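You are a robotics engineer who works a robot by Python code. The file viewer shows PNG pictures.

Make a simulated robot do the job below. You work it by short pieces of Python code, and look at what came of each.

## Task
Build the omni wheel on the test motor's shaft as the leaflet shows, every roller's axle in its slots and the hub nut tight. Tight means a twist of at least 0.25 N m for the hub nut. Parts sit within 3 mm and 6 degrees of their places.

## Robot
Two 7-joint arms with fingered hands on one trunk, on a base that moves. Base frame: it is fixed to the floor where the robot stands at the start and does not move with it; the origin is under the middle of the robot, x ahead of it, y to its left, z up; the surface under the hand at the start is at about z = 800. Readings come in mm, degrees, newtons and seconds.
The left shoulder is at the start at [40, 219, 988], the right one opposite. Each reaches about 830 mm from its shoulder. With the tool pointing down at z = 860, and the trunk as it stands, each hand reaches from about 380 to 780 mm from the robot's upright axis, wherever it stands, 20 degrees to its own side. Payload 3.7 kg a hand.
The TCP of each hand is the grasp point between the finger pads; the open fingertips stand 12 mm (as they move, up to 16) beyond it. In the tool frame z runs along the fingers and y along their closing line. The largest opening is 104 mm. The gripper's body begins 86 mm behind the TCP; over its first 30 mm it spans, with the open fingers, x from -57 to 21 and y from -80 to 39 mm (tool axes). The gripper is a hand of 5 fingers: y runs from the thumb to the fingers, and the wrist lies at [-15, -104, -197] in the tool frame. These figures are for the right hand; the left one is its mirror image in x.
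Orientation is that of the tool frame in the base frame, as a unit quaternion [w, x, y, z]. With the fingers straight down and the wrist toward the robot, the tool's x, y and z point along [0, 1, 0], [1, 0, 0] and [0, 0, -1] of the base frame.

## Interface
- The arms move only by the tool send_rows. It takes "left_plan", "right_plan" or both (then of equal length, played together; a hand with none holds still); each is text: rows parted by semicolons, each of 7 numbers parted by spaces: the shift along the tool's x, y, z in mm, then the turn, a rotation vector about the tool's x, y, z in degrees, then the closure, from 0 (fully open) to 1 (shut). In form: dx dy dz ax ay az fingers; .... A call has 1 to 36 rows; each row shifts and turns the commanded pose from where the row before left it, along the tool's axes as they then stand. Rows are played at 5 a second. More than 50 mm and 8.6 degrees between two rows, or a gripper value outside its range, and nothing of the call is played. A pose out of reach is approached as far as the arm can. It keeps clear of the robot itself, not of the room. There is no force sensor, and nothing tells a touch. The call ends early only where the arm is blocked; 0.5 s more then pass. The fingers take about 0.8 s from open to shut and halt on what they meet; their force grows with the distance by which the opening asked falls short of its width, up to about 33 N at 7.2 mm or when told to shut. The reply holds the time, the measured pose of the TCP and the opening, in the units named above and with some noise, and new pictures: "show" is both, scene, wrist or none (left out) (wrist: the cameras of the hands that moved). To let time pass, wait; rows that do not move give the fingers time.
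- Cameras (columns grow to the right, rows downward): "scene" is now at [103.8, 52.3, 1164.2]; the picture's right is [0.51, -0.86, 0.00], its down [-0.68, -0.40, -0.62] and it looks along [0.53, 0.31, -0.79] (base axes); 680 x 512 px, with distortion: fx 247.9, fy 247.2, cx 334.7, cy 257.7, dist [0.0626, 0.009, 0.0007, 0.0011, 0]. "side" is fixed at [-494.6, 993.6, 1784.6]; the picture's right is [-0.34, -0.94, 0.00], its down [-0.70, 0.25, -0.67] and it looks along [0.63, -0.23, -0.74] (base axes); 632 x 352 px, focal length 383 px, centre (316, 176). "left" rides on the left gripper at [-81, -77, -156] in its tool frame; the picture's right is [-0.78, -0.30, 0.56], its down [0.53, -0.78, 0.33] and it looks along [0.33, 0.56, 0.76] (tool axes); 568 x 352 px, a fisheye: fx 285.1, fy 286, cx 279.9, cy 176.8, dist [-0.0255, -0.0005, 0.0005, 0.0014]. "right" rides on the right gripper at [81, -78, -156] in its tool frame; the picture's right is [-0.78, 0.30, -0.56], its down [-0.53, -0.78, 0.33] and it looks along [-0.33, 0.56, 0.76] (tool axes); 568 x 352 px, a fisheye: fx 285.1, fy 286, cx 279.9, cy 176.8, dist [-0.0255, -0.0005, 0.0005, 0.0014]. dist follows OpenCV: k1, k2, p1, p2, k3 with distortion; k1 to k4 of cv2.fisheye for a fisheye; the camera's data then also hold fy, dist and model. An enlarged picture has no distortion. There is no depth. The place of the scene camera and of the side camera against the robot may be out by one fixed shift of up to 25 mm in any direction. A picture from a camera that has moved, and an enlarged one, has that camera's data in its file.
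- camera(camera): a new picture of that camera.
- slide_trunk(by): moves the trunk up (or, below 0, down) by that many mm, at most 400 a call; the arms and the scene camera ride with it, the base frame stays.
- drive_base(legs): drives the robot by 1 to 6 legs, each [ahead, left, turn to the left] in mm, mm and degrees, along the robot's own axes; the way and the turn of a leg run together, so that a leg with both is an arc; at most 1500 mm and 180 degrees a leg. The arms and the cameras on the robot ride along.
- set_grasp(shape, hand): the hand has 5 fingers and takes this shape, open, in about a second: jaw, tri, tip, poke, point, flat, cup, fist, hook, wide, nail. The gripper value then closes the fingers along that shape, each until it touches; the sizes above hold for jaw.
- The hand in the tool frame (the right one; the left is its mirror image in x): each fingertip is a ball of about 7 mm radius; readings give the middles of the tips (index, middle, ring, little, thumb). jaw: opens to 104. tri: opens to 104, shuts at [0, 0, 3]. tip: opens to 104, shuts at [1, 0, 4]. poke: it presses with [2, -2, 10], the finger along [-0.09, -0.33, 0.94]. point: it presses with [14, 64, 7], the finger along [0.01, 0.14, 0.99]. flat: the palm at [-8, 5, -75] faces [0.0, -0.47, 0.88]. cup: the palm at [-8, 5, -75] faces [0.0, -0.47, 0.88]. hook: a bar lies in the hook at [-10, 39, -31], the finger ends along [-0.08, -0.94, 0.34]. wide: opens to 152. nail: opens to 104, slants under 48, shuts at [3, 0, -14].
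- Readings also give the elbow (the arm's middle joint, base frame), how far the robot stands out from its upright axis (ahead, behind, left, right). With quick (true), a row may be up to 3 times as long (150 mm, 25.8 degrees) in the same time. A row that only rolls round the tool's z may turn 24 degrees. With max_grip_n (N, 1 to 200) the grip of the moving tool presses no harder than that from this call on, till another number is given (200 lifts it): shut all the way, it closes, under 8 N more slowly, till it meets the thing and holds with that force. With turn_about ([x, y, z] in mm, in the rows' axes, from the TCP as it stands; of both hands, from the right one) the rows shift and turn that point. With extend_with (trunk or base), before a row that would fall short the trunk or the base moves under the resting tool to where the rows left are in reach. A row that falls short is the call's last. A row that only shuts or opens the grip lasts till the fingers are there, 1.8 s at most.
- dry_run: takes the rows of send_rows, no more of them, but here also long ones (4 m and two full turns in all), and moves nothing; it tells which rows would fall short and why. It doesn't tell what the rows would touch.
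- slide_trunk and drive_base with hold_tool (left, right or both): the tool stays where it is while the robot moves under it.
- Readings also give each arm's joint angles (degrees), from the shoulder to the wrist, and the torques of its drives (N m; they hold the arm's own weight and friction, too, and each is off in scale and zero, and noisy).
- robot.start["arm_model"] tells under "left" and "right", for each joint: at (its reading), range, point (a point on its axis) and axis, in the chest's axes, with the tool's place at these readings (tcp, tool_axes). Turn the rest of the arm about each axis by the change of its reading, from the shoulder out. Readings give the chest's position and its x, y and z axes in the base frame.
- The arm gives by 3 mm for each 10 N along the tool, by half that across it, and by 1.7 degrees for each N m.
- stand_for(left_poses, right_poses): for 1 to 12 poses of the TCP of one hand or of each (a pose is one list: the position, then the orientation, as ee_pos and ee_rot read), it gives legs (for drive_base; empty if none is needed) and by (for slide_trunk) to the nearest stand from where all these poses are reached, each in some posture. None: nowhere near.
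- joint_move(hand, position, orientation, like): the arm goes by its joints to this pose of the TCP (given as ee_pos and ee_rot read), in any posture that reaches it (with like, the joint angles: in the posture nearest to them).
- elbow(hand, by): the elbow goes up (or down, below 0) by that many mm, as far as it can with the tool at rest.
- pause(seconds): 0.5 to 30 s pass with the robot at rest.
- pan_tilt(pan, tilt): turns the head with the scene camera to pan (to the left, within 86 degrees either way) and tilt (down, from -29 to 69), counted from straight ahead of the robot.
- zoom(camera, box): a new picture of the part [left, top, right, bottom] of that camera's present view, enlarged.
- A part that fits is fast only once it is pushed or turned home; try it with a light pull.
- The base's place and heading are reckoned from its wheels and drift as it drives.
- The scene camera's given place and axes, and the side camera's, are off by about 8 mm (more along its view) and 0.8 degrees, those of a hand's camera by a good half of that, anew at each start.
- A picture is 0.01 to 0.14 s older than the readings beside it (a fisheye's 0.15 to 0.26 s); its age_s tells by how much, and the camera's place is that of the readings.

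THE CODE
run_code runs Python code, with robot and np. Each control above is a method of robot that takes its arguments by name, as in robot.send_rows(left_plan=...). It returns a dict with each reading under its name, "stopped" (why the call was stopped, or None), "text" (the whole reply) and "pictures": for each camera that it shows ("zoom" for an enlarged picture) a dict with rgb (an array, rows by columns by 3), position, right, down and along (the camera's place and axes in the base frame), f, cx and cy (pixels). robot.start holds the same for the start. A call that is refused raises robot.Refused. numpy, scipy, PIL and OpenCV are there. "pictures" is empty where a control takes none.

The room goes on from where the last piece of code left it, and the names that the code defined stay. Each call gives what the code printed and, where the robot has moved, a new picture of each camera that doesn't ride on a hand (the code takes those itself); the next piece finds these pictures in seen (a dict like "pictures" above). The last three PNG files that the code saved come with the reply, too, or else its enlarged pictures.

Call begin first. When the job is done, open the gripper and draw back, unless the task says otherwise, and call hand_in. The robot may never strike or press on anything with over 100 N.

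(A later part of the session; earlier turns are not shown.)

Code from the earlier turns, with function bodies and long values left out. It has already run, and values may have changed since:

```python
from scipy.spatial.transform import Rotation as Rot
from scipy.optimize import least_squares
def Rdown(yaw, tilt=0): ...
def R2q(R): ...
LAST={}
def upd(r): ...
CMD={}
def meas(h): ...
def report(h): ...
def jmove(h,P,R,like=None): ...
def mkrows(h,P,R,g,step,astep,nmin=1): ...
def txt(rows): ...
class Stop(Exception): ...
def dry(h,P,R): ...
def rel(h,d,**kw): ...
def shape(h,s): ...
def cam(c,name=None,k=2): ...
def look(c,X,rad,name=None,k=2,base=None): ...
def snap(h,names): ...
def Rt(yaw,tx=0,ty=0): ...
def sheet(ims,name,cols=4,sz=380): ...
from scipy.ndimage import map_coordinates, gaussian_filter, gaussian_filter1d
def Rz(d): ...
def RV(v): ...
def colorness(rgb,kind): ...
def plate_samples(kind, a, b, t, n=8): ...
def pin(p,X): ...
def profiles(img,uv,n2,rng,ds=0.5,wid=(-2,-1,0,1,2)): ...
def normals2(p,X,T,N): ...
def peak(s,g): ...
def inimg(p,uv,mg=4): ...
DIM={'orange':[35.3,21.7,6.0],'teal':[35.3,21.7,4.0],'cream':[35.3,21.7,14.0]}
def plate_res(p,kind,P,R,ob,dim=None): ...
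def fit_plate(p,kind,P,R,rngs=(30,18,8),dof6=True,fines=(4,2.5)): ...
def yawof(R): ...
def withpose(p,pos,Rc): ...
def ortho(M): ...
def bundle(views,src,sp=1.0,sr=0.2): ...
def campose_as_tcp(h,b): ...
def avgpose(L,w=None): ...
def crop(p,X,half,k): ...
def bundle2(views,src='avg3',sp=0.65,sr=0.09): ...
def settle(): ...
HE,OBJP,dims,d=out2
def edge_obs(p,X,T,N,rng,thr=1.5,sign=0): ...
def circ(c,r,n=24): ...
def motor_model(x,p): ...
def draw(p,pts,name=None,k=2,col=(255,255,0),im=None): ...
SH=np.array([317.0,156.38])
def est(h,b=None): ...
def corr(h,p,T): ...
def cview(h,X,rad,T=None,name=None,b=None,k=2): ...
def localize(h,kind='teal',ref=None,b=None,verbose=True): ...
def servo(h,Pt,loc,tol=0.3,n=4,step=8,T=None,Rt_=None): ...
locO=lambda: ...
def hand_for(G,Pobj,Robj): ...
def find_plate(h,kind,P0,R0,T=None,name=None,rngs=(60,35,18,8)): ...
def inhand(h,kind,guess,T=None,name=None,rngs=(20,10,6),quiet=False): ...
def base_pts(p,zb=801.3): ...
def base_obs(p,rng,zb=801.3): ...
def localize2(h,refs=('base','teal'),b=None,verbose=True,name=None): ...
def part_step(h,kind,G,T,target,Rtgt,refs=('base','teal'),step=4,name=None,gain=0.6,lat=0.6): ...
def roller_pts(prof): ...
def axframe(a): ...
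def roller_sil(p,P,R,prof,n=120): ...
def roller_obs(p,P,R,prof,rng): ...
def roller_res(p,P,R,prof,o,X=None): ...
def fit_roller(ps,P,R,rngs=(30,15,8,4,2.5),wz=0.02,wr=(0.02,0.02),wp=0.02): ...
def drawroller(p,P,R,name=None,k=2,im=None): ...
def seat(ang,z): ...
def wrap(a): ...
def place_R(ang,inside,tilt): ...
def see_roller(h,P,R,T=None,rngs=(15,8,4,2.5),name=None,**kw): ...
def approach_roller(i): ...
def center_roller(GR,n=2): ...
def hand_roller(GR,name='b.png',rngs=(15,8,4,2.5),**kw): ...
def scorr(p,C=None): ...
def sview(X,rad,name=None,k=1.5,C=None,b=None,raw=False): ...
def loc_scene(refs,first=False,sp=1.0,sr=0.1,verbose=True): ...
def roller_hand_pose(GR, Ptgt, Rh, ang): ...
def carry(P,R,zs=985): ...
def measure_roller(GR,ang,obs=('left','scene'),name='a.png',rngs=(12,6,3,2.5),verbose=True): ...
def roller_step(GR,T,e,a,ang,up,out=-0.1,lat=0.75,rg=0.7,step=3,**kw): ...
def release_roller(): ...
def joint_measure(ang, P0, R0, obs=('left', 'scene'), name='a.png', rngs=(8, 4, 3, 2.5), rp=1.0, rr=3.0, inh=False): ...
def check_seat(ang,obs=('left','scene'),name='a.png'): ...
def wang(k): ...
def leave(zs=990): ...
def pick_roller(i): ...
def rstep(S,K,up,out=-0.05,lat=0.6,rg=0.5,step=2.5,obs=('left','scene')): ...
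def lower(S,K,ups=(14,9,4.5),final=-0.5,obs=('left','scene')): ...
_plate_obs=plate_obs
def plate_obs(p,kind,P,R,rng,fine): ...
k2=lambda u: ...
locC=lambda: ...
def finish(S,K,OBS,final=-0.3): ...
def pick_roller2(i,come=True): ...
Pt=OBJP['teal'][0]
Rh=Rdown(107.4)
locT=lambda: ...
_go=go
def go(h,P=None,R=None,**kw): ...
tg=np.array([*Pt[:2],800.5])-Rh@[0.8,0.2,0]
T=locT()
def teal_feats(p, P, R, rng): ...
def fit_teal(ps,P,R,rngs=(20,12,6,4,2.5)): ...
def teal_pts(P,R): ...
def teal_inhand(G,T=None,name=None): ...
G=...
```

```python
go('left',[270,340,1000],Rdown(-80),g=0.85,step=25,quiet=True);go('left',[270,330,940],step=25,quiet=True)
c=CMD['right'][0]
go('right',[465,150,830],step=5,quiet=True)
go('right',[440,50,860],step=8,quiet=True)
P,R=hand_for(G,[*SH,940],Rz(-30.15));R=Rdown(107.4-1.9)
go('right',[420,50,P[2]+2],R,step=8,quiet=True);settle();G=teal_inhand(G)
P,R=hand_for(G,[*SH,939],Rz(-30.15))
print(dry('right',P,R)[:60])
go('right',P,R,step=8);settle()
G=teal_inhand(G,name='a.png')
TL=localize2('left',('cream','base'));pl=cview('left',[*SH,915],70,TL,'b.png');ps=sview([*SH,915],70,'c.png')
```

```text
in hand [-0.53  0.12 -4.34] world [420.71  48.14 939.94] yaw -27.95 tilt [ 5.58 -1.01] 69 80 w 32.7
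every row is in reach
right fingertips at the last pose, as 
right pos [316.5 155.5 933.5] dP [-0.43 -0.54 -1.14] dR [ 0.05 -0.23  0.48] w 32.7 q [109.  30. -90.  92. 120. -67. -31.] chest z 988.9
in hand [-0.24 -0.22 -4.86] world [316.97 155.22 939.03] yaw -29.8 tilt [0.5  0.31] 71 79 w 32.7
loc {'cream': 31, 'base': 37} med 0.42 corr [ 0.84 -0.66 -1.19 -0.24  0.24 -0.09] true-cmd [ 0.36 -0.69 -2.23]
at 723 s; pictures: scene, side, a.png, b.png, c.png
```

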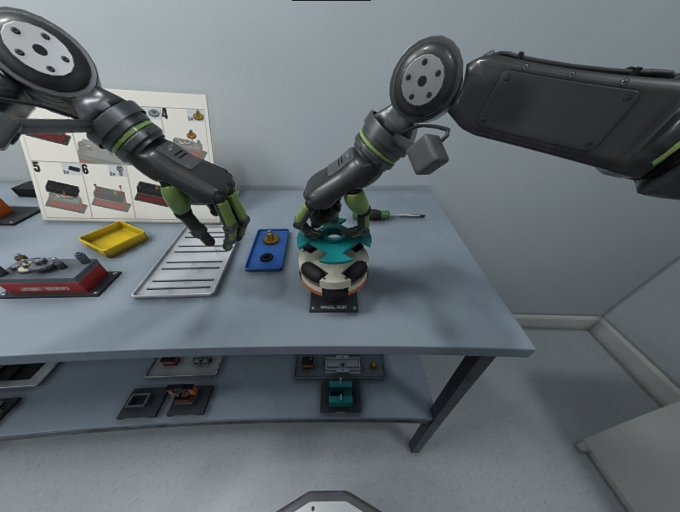

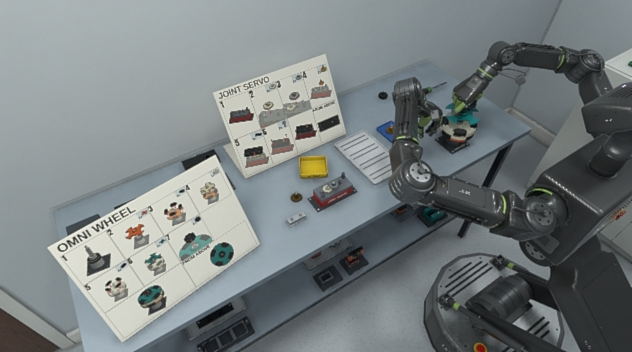

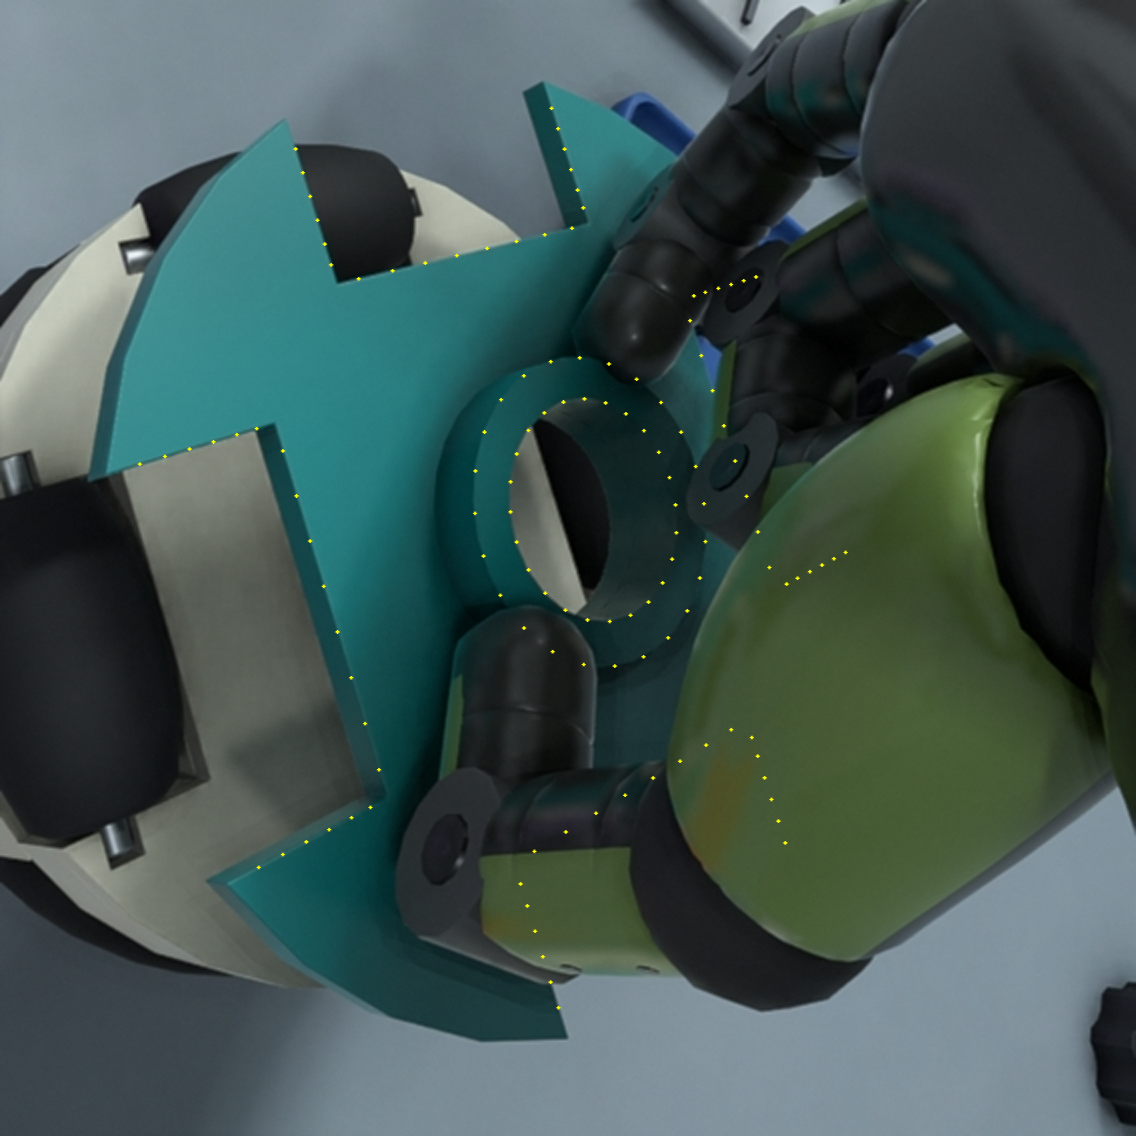

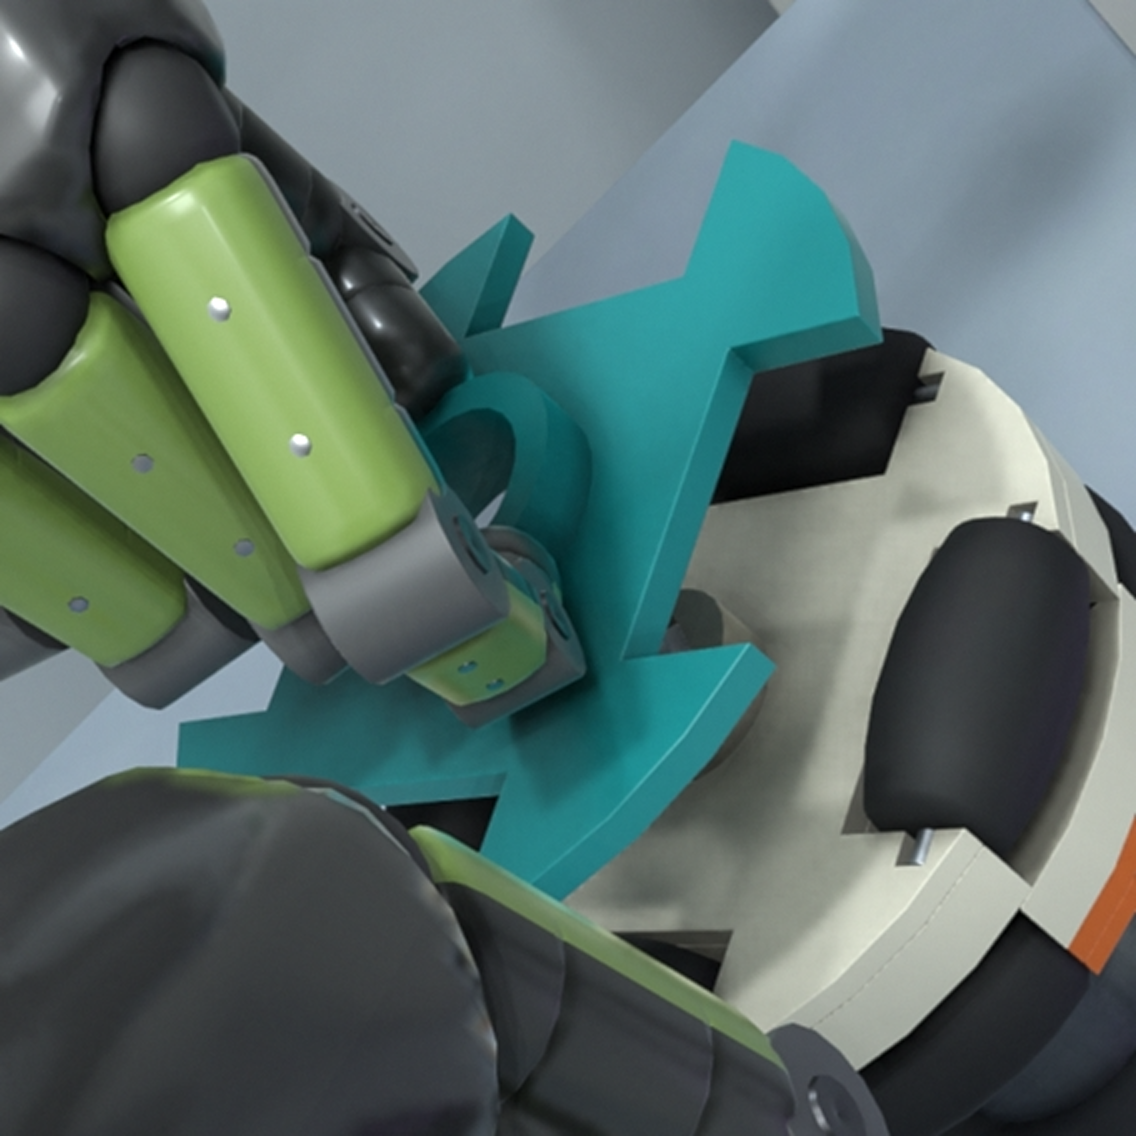

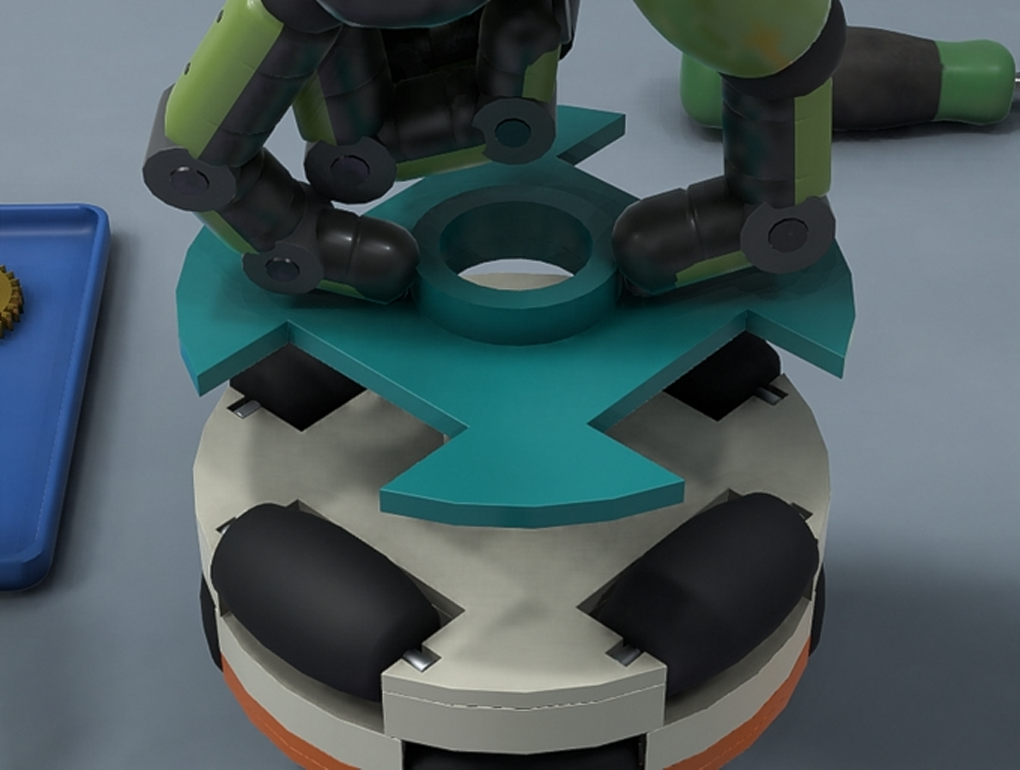

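```python
import inspect
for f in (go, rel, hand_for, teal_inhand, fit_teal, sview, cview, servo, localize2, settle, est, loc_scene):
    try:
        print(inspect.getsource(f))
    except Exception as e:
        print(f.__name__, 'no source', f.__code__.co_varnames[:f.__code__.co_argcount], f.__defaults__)
print(CMD); print(G); print(OBJP); print(DIM)
```

```text
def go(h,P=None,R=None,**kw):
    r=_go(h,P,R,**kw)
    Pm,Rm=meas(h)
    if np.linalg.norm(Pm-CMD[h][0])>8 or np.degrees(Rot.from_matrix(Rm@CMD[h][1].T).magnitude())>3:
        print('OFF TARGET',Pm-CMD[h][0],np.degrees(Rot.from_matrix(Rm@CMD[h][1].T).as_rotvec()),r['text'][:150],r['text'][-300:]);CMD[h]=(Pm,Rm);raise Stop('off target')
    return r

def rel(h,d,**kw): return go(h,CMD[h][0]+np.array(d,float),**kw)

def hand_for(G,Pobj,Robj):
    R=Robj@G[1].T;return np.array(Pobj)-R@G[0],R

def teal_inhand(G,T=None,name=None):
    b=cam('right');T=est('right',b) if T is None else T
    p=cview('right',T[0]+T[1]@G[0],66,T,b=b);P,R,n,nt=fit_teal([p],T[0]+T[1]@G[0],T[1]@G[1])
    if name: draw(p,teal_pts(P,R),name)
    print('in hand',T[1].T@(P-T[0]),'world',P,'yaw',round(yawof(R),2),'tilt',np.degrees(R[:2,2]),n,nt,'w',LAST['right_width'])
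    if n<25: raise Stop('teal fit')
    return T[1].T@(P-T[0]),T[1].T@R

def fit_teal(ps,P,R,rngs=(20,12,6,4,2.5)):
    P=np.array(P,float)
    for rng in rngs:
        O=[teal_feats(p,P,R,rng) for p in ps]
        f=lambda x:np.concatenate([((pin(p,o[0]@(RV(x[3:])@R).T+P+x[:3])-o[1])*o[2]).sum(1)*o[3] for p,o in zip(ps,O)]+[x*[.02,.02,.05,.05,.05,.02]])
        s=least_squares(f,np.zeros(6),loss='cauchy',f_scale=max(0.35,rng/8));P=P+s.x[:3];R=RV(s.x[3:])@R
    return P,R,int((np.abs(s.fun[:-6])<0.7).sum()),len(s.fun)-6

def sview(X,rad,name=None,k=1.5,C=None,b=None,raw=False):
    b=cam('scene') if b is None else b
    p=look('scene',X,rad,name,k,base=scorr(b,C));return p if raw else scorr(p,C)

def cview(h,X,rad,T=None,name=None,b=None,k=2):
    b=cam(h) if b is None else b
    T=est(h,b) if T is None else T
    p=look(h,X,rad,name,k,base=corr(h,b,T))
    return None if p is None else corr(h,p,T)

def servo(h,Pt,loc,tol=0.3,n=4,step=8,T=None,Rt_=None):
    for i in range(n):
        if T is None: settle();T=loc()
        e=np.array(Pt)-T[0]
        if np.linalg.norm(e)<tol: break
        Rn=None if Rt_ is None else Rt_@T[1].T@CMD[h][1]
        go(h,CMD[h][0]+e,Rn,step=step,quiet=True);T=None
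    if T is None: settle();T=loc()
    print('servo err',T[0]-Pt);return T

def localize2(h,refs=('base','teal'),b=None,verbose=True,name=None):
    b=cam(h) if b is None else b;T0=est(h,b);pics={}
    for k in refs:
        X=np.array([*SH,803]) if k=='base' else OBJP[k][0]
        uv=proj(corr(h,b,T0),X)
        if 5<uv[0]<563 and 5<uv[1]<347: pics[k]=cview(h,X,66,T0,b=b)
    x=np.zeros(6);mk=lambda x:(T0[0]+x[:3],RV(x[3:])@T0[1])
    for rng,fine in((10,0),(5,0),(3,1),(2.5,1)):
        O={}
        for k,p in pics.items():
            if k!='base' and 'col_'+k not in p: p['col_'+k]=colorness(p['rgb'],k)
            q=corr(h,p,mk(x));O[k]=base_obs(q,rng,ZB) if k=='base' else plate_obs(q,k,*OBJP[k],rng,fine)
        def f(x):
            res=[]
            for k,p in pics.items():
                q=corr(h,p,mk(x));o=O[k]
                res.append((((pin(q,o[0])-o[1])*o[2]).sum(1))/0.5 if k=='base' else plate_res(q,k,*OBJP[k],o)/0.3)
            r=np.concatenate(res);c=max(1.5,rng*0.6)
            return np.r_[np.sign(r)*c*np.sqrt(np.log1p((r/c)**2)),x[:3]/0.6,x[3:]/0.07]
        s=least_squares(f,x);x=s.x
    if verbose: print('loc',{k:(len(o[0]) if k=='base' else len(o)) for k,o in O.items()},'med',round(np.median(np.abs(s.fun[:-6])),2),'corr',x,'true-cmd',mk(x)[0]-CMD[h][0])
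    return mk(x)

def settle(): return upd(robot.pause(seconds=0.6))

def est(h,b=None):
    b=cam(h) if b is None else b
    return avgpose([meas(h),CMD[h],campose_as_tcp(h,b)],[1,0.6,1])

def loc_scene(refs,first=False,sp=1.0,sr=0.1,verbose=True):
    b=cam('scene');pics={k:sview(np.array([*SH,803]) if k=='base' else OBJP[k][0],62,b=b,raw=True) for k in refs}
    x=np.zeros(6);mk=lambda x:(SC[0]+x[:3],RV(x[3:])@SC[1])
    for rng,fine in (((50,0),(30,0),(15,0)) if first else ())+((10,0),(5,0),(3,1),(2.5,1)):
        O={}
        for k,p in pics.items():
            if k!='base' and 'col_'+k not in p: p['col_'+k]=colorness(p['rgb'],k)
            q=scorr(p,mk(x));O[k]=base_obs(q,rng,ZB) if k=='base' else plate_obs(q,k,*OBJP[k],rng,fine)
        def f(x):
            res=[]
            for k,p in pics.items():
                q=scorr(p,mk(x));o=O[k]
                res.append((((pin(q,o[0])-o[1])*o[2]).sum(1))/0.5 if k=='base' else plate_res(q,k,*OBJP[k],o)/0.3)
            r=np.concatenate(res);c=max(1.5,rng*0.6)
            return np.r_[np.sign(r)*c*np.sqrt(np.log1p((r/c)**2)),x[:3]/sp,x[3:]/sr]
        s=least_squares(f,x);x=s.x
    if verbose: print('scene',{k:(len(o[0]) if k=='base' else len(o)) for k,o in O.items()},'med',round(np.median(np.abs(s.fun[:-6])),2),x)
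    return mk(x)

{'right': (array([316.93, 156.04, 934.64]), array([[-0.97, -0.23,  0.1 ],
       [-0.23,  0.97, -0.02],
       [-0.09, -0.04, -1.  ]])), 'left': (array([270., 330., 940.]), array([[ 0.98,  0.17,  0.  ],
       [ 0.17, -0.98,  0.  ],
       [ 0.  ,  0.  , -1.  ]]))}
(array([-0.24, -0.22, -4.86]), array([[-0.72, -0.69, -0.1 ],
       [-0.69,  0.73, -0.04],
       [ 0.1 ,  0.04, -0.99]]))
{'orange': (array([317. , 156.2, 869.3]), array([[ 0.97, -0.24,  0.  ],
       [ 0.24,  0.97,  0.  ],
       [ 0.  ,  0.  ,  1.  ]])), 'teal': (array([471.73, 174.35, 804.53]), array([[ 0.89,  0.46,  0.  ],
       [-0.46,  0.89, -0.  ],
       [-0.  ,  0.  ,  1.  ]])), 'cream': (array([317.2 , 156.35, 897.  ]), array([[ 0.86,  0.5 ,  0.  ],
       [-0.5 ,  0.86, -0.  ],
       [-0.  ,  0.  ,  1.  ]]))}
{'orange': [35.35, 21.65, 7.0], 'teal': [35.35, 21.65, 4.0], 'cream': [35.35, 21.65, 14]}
at 723 s; pictures: none, as the robot has not moved
```

```python
settle()
SC=loc_scene(('base','cream'))
ps=sview(np.array([317,156,915.]),75,'s1')
T=est('right')
P0=T[0]+T[1]@G[0];R0=T[1]@G[1]
print(P0,yawof(R0))
P,R,n,nt=fit_teal([ps],np.array([317.0,155.2,939.0]),Rz(-29.8));print('scene',P,yawof(R),np.degrees(R[:2,2]),n,nt)
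G2=teal_inhand(G,name='r1')
pl=cview('left',np.array([317,156,915.]),75,name='l1')
print(LAST['right_width'])
```

```text
scene {'base': 46, 'cream': 39} med 0.75 [-0.81 -0.18 -0.44 -0.03 -0.14  0.03]
Traceback (most recent call last):
  File "code44", line 8, in sview
    p=look('scene',X,rad,name,k,base=scorr(b,C));return p if raw else scorr(p,C)
  File "code11", line 11, in look
    p=Z(c,box,name,k); p['cam']=c
  File "code2", line 6, in Z
    save(im,name)
    ~~~~^^^^^^^^^
  File "code1", line 4, in save
    Image.fromarray(p['rgb'] if isinstance(p,dict) else p).save(name)
    ~~~~~~~~~~~~~~~~~~~~~~~~~~~~~~~~~~~~~~~~~~~~~~~~~~~~~~~~~~~^^^^^^
ValueError: unknown file extension:
at 723 s; pictures: scene, side, 1768_zoom.png, 1769_zoom.png, 1771_zoom.png
```

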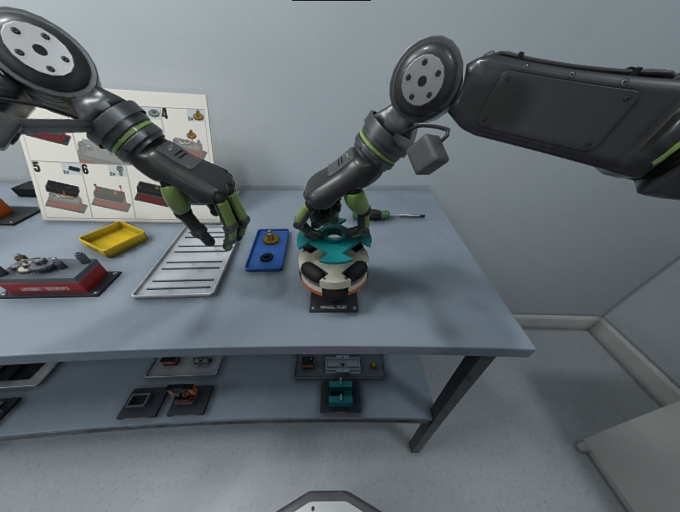

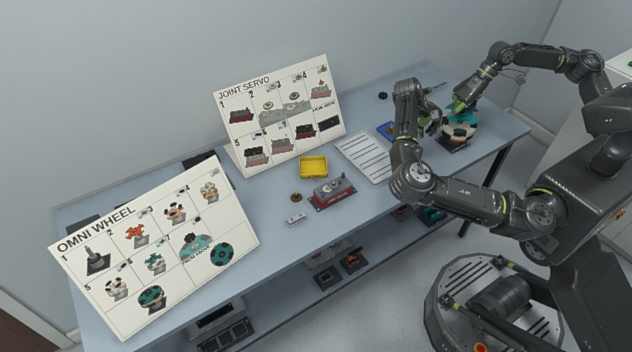

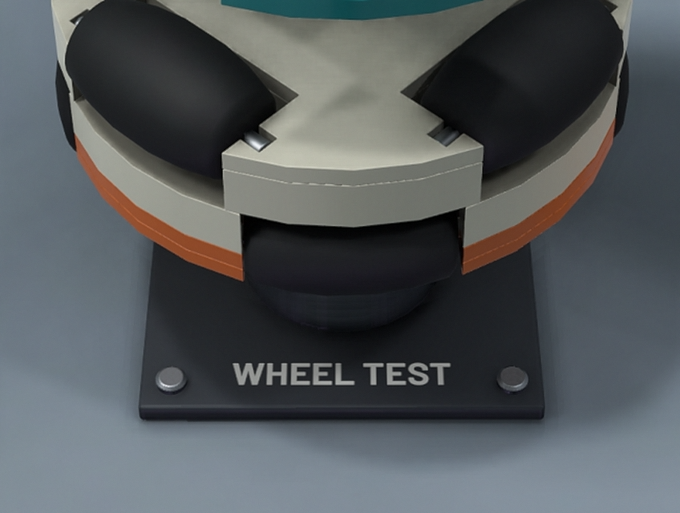

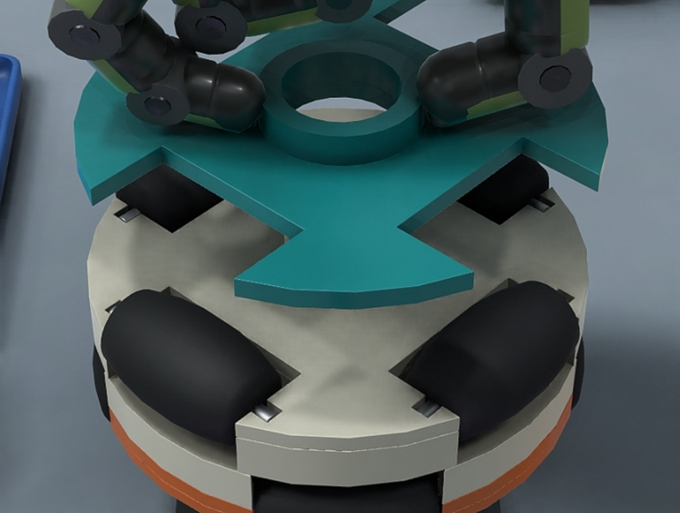

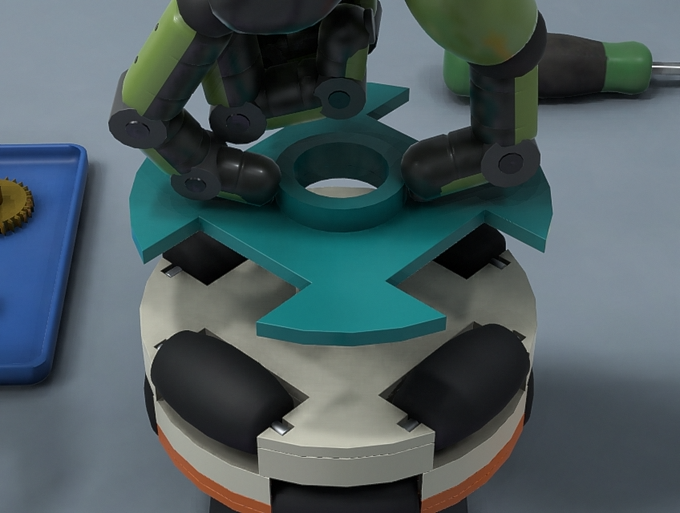

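```python
ps=sview(np.array([317,156,925.]),70,'s1.png')
T=est('right')
P0=T[0]+T[1]@G[0];R0=T[1]@G[1]
print(P0,yawof(R0))
P,R,n,nt=fit_teal([ps],np.array([317.0,155.2,939.0]),Rz(-29.8));print('scene',P,yawof(R),np.degrees(R[:2,2]),n,nt)
G2=teal_inhand(G,name='r1.png')
pl=cview('left',np.array([317,156,915.]),75,name='l1.png')
print(LAST['right_width'])
```

```text
[316.97 155.21 938.95] -29.79899306828734
scene [318.76 156.08 937.55] -29.607496281867746 [ 0.12 -0.09] 106 112
in hand [-0.27 -0.22 -4.83] world [316.99 155.22 938.92] yaw -29.81 tilt [0.46 0.29] 71 79 w 32.7
32.7
at 723 s; pictures: s1.png, r1.png, l1.png
```

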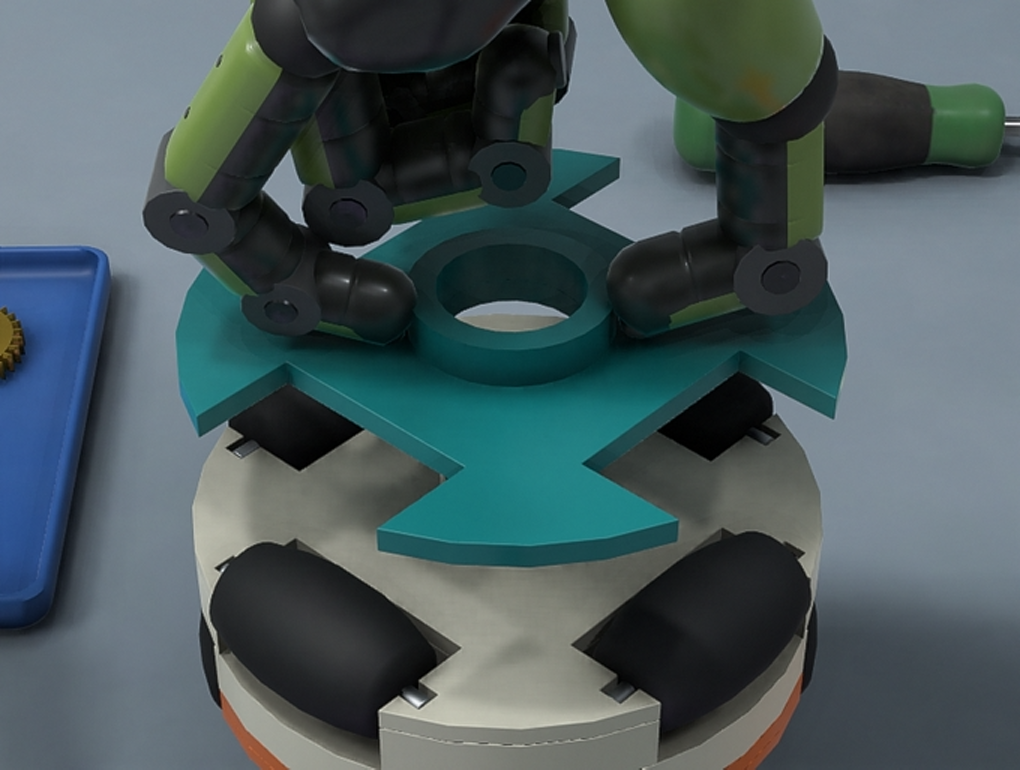

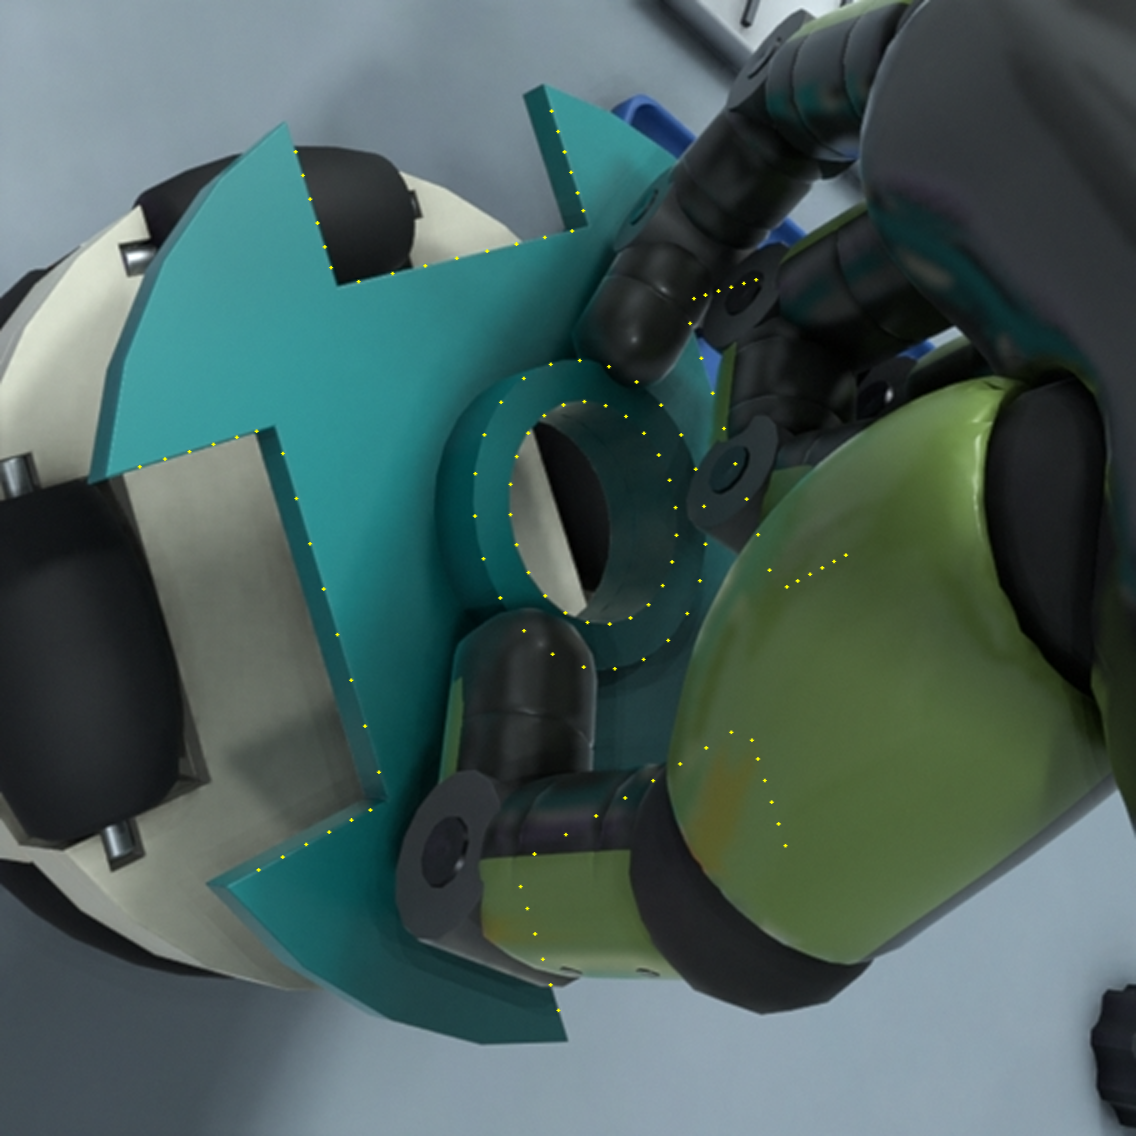

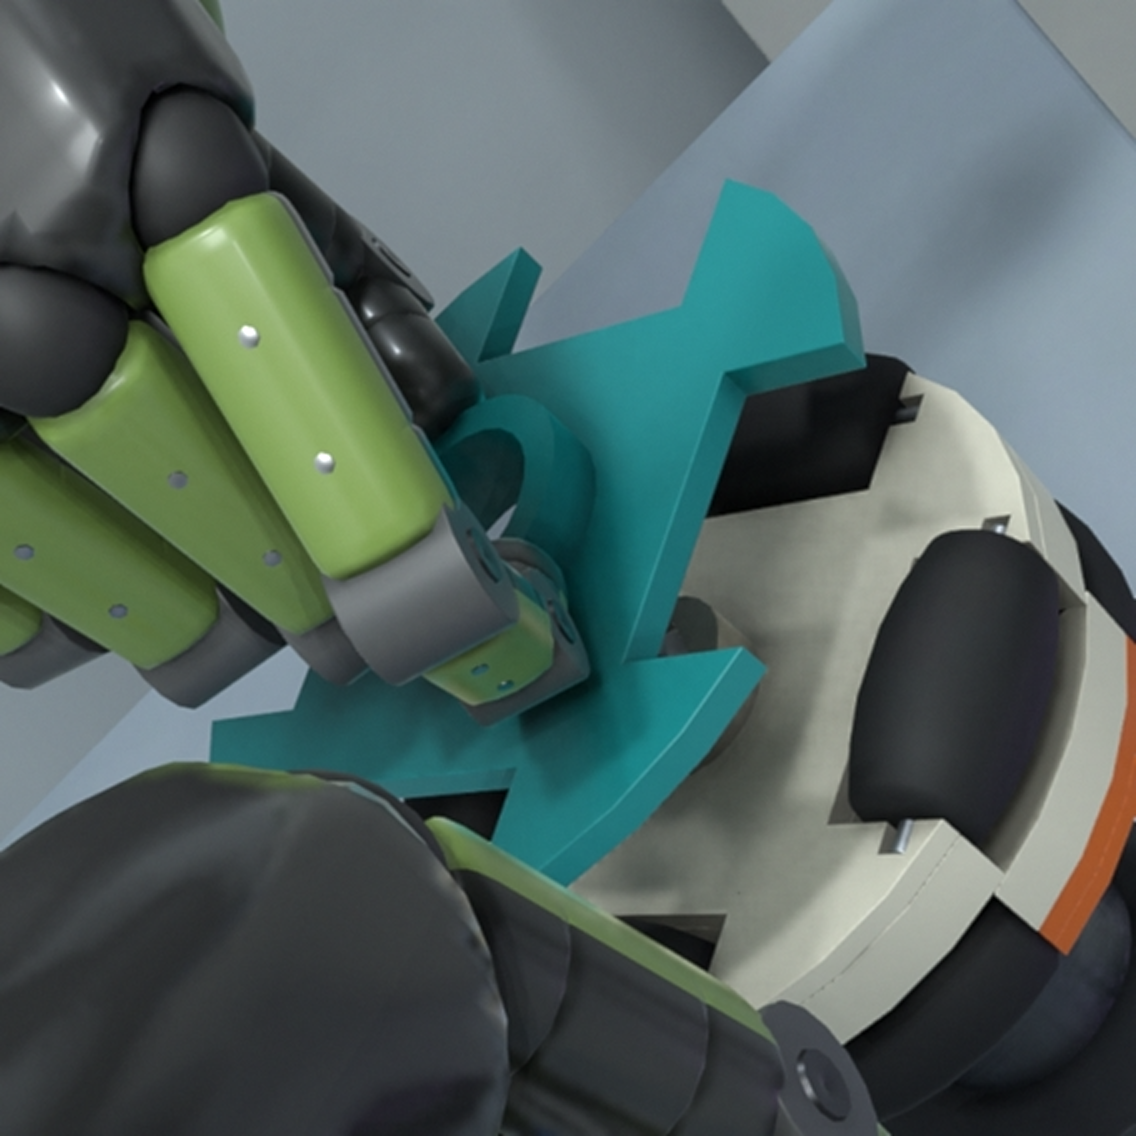

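```python
go('right',CMD['right'][0]+np.array([0,0.6,-25.]),step=4,quiet=True)
settle()
def tealchk():
    global G
    b=cam('right');T=localize2('right',('cream',),b=b)
    p=cview('right',T[0]+T[1]@G[0],66,T,b=b);P,R,n,nt=fit_teal([p],T[0]+T[1]@G[0],T[1]@G[1]);draw(p,teal_pts(P,R),'r1.png')
    print('right',P,round(yawof(R),2),np.degrees(R[:2,2]),n,nt,'inhand',T[1].T@(P-T[0]))
    G=(T[1].T@(P-T[0]),T[1].T@R)
    ps=sview(P,70);P2,R2,n,nt=fit_teal([ps],P,R);draw(ps,teal_pts(P2,R2),'s1.png');print('scene',P2,round(yawof(R2),2),np.degrees(R2[:2,2]),n,nt)
    P3,R3,n,nt=fit_teal([ps,p],P,R);print('both',P3,round(yawof(R3),2),np.degrees(R3[:2,2]),n,nt)
    return P3,R3,T
P,R,T=tealchk()
pl=cview('left',np.array([317,156,905.]),75,name='l1.png')
```

```text
loc {'cream': 10} med 0.64 corr [-0.93  0.96 -0.46 -0.01 -0.01  0.02] true-cmd [-2.15 -0.21 -1.27]
right [314.58 156.57 913.09] -29.8 [0.5  0.17] 100 105 inhand [-0.26 -0.02 -4.72]
scene [316.76 155.44 912.67] -29.66 [0.18 0.01] 118 121
both [313.87 154.9  915.04] -29.62 [0.55 0.31] 174 223
at 725 s; pictures: scene, side, r1.png, s1.png, l1.png
```

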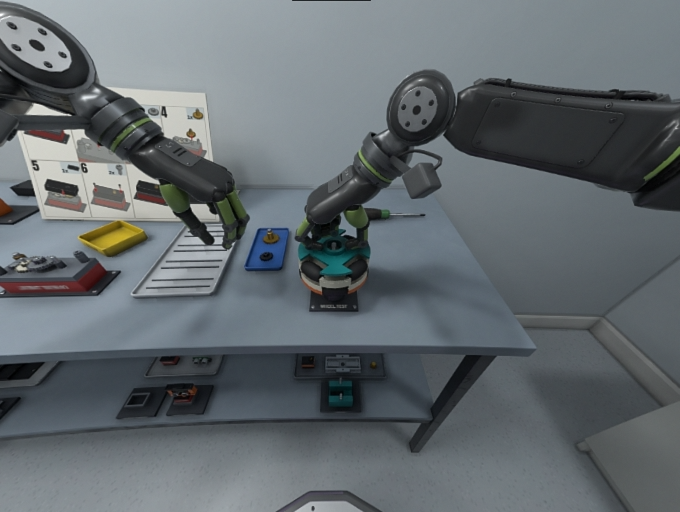

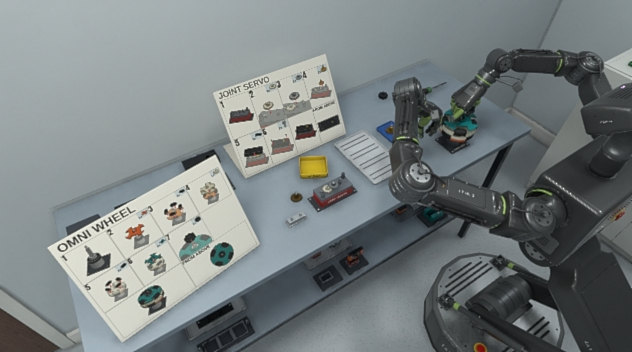

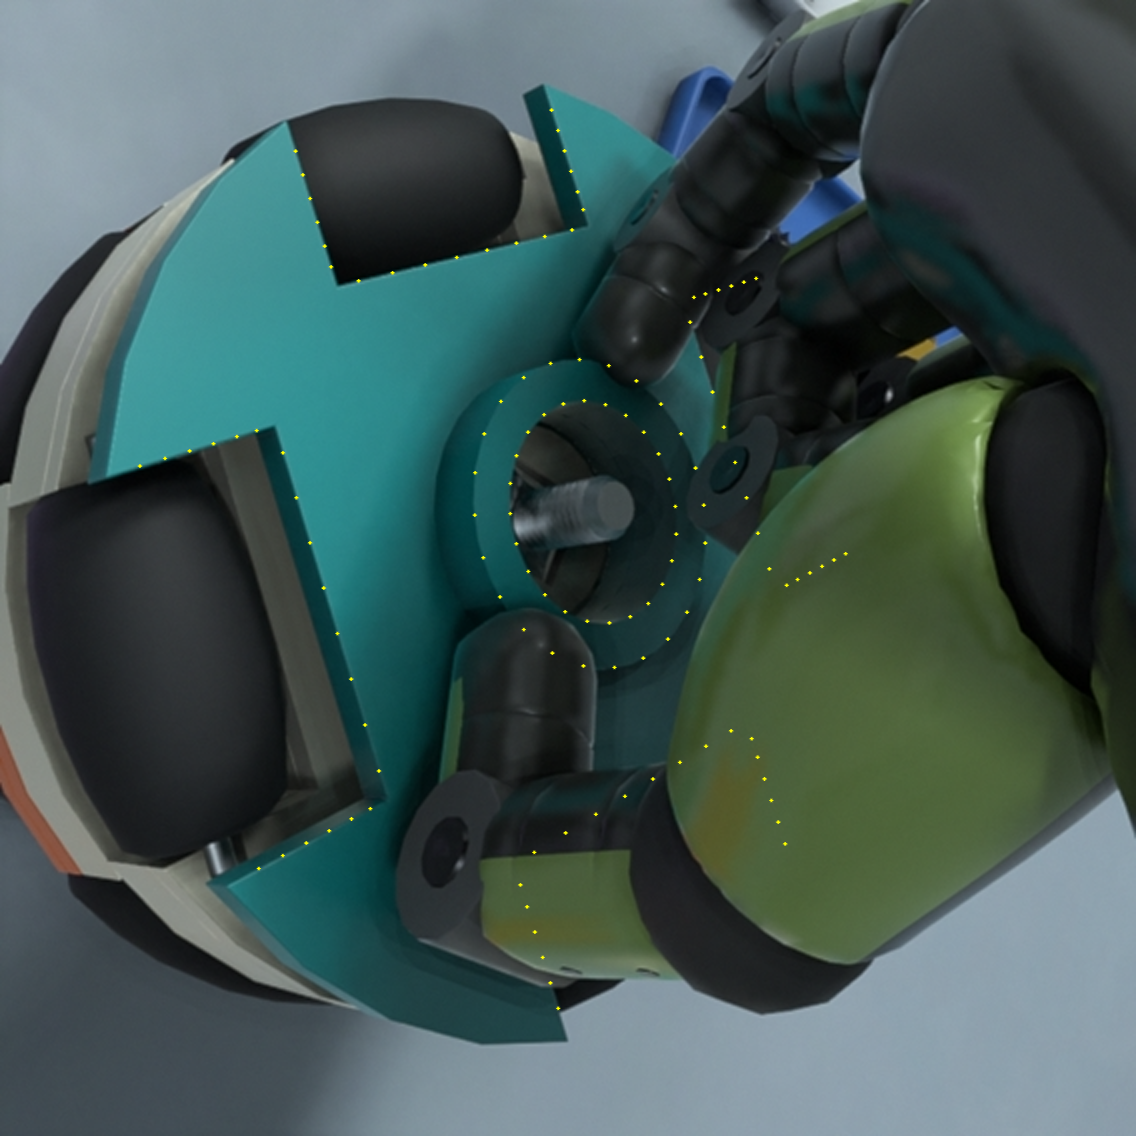

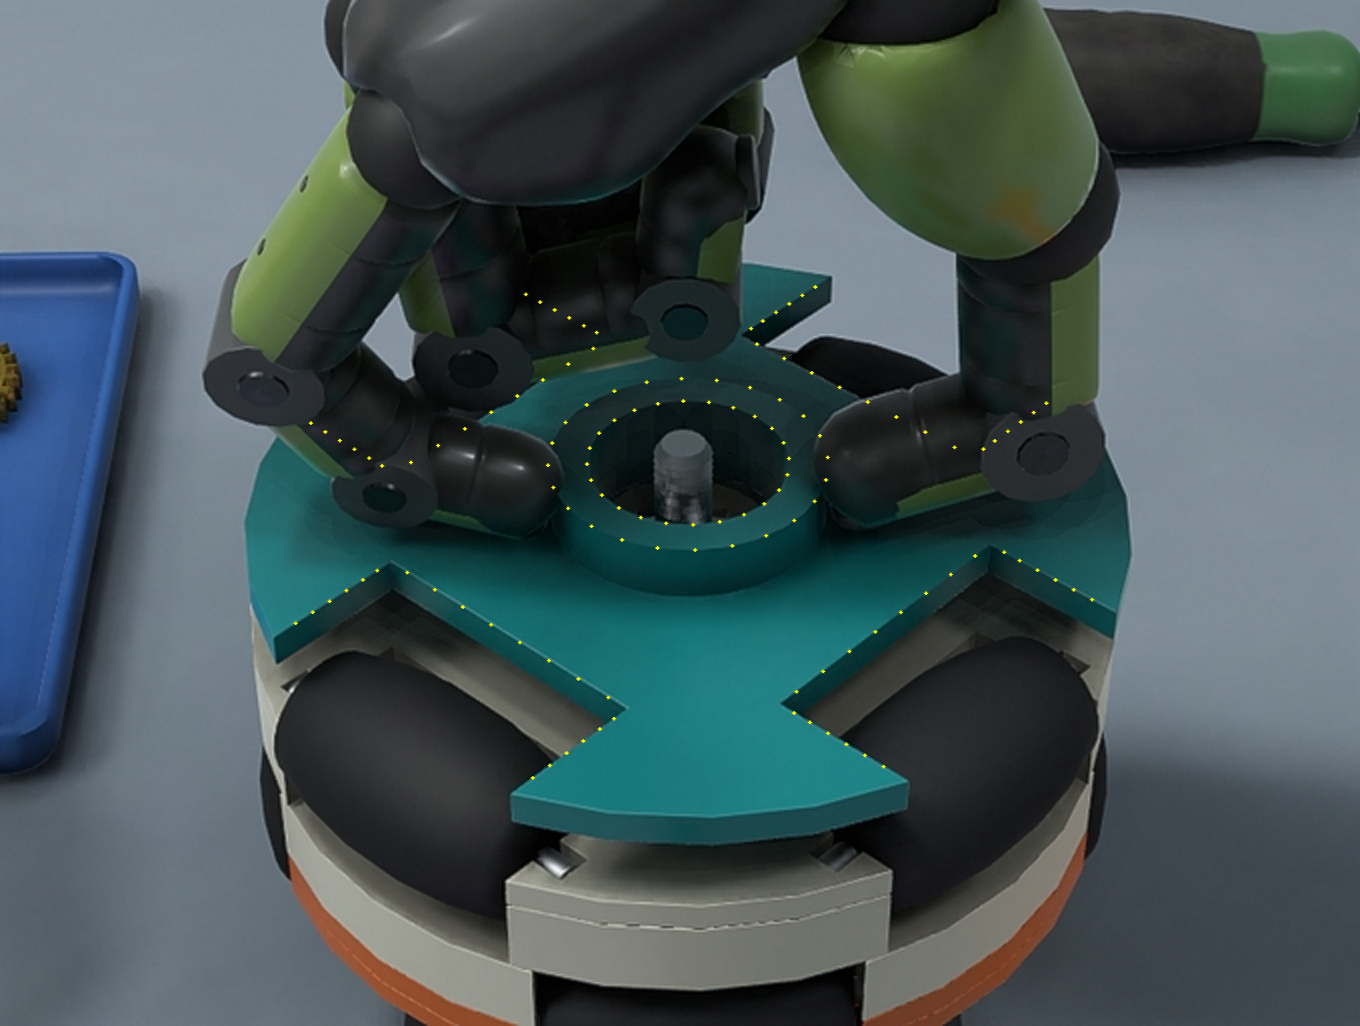

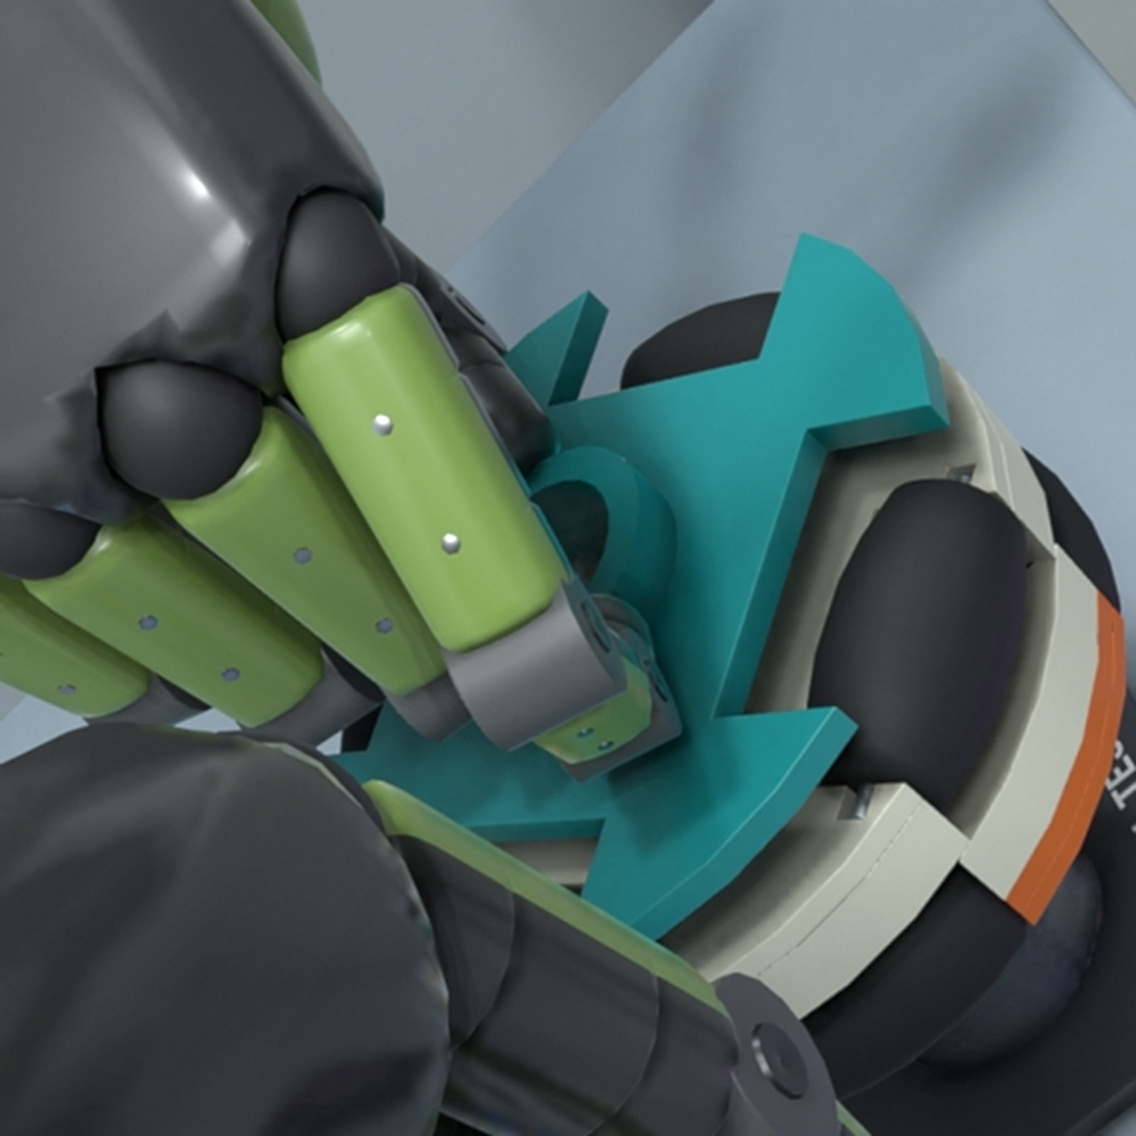

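```python
b=cam('right');T=est('right',b)
pr=cview('right',T[0]+T[1]@G[0],66,T,b=b);Pr,Rr,n,nt=fit_teal([pr],T[0]+T[1]@G[0],T[1]@G[1]);print(Pr,yawof(Rr))
ps=sview(Pr,70);Ps,Rs,n,nt=fit_teal([ps],Pr,Rr);print(Ps,yawof(Rs))
zr=cview('right',np.array([317,156.3,921]),22,T,b=b,name='r2.png');zs=sview(np.array([317,156.3,921]),22,'s2.png',k=2)
```

```text
[315.51 155.63 913.51] -29.797863397868724
[316.76 155.44 912.66] -29.65026940018991
at 725 s; pictures: r2.png, s2.png
```

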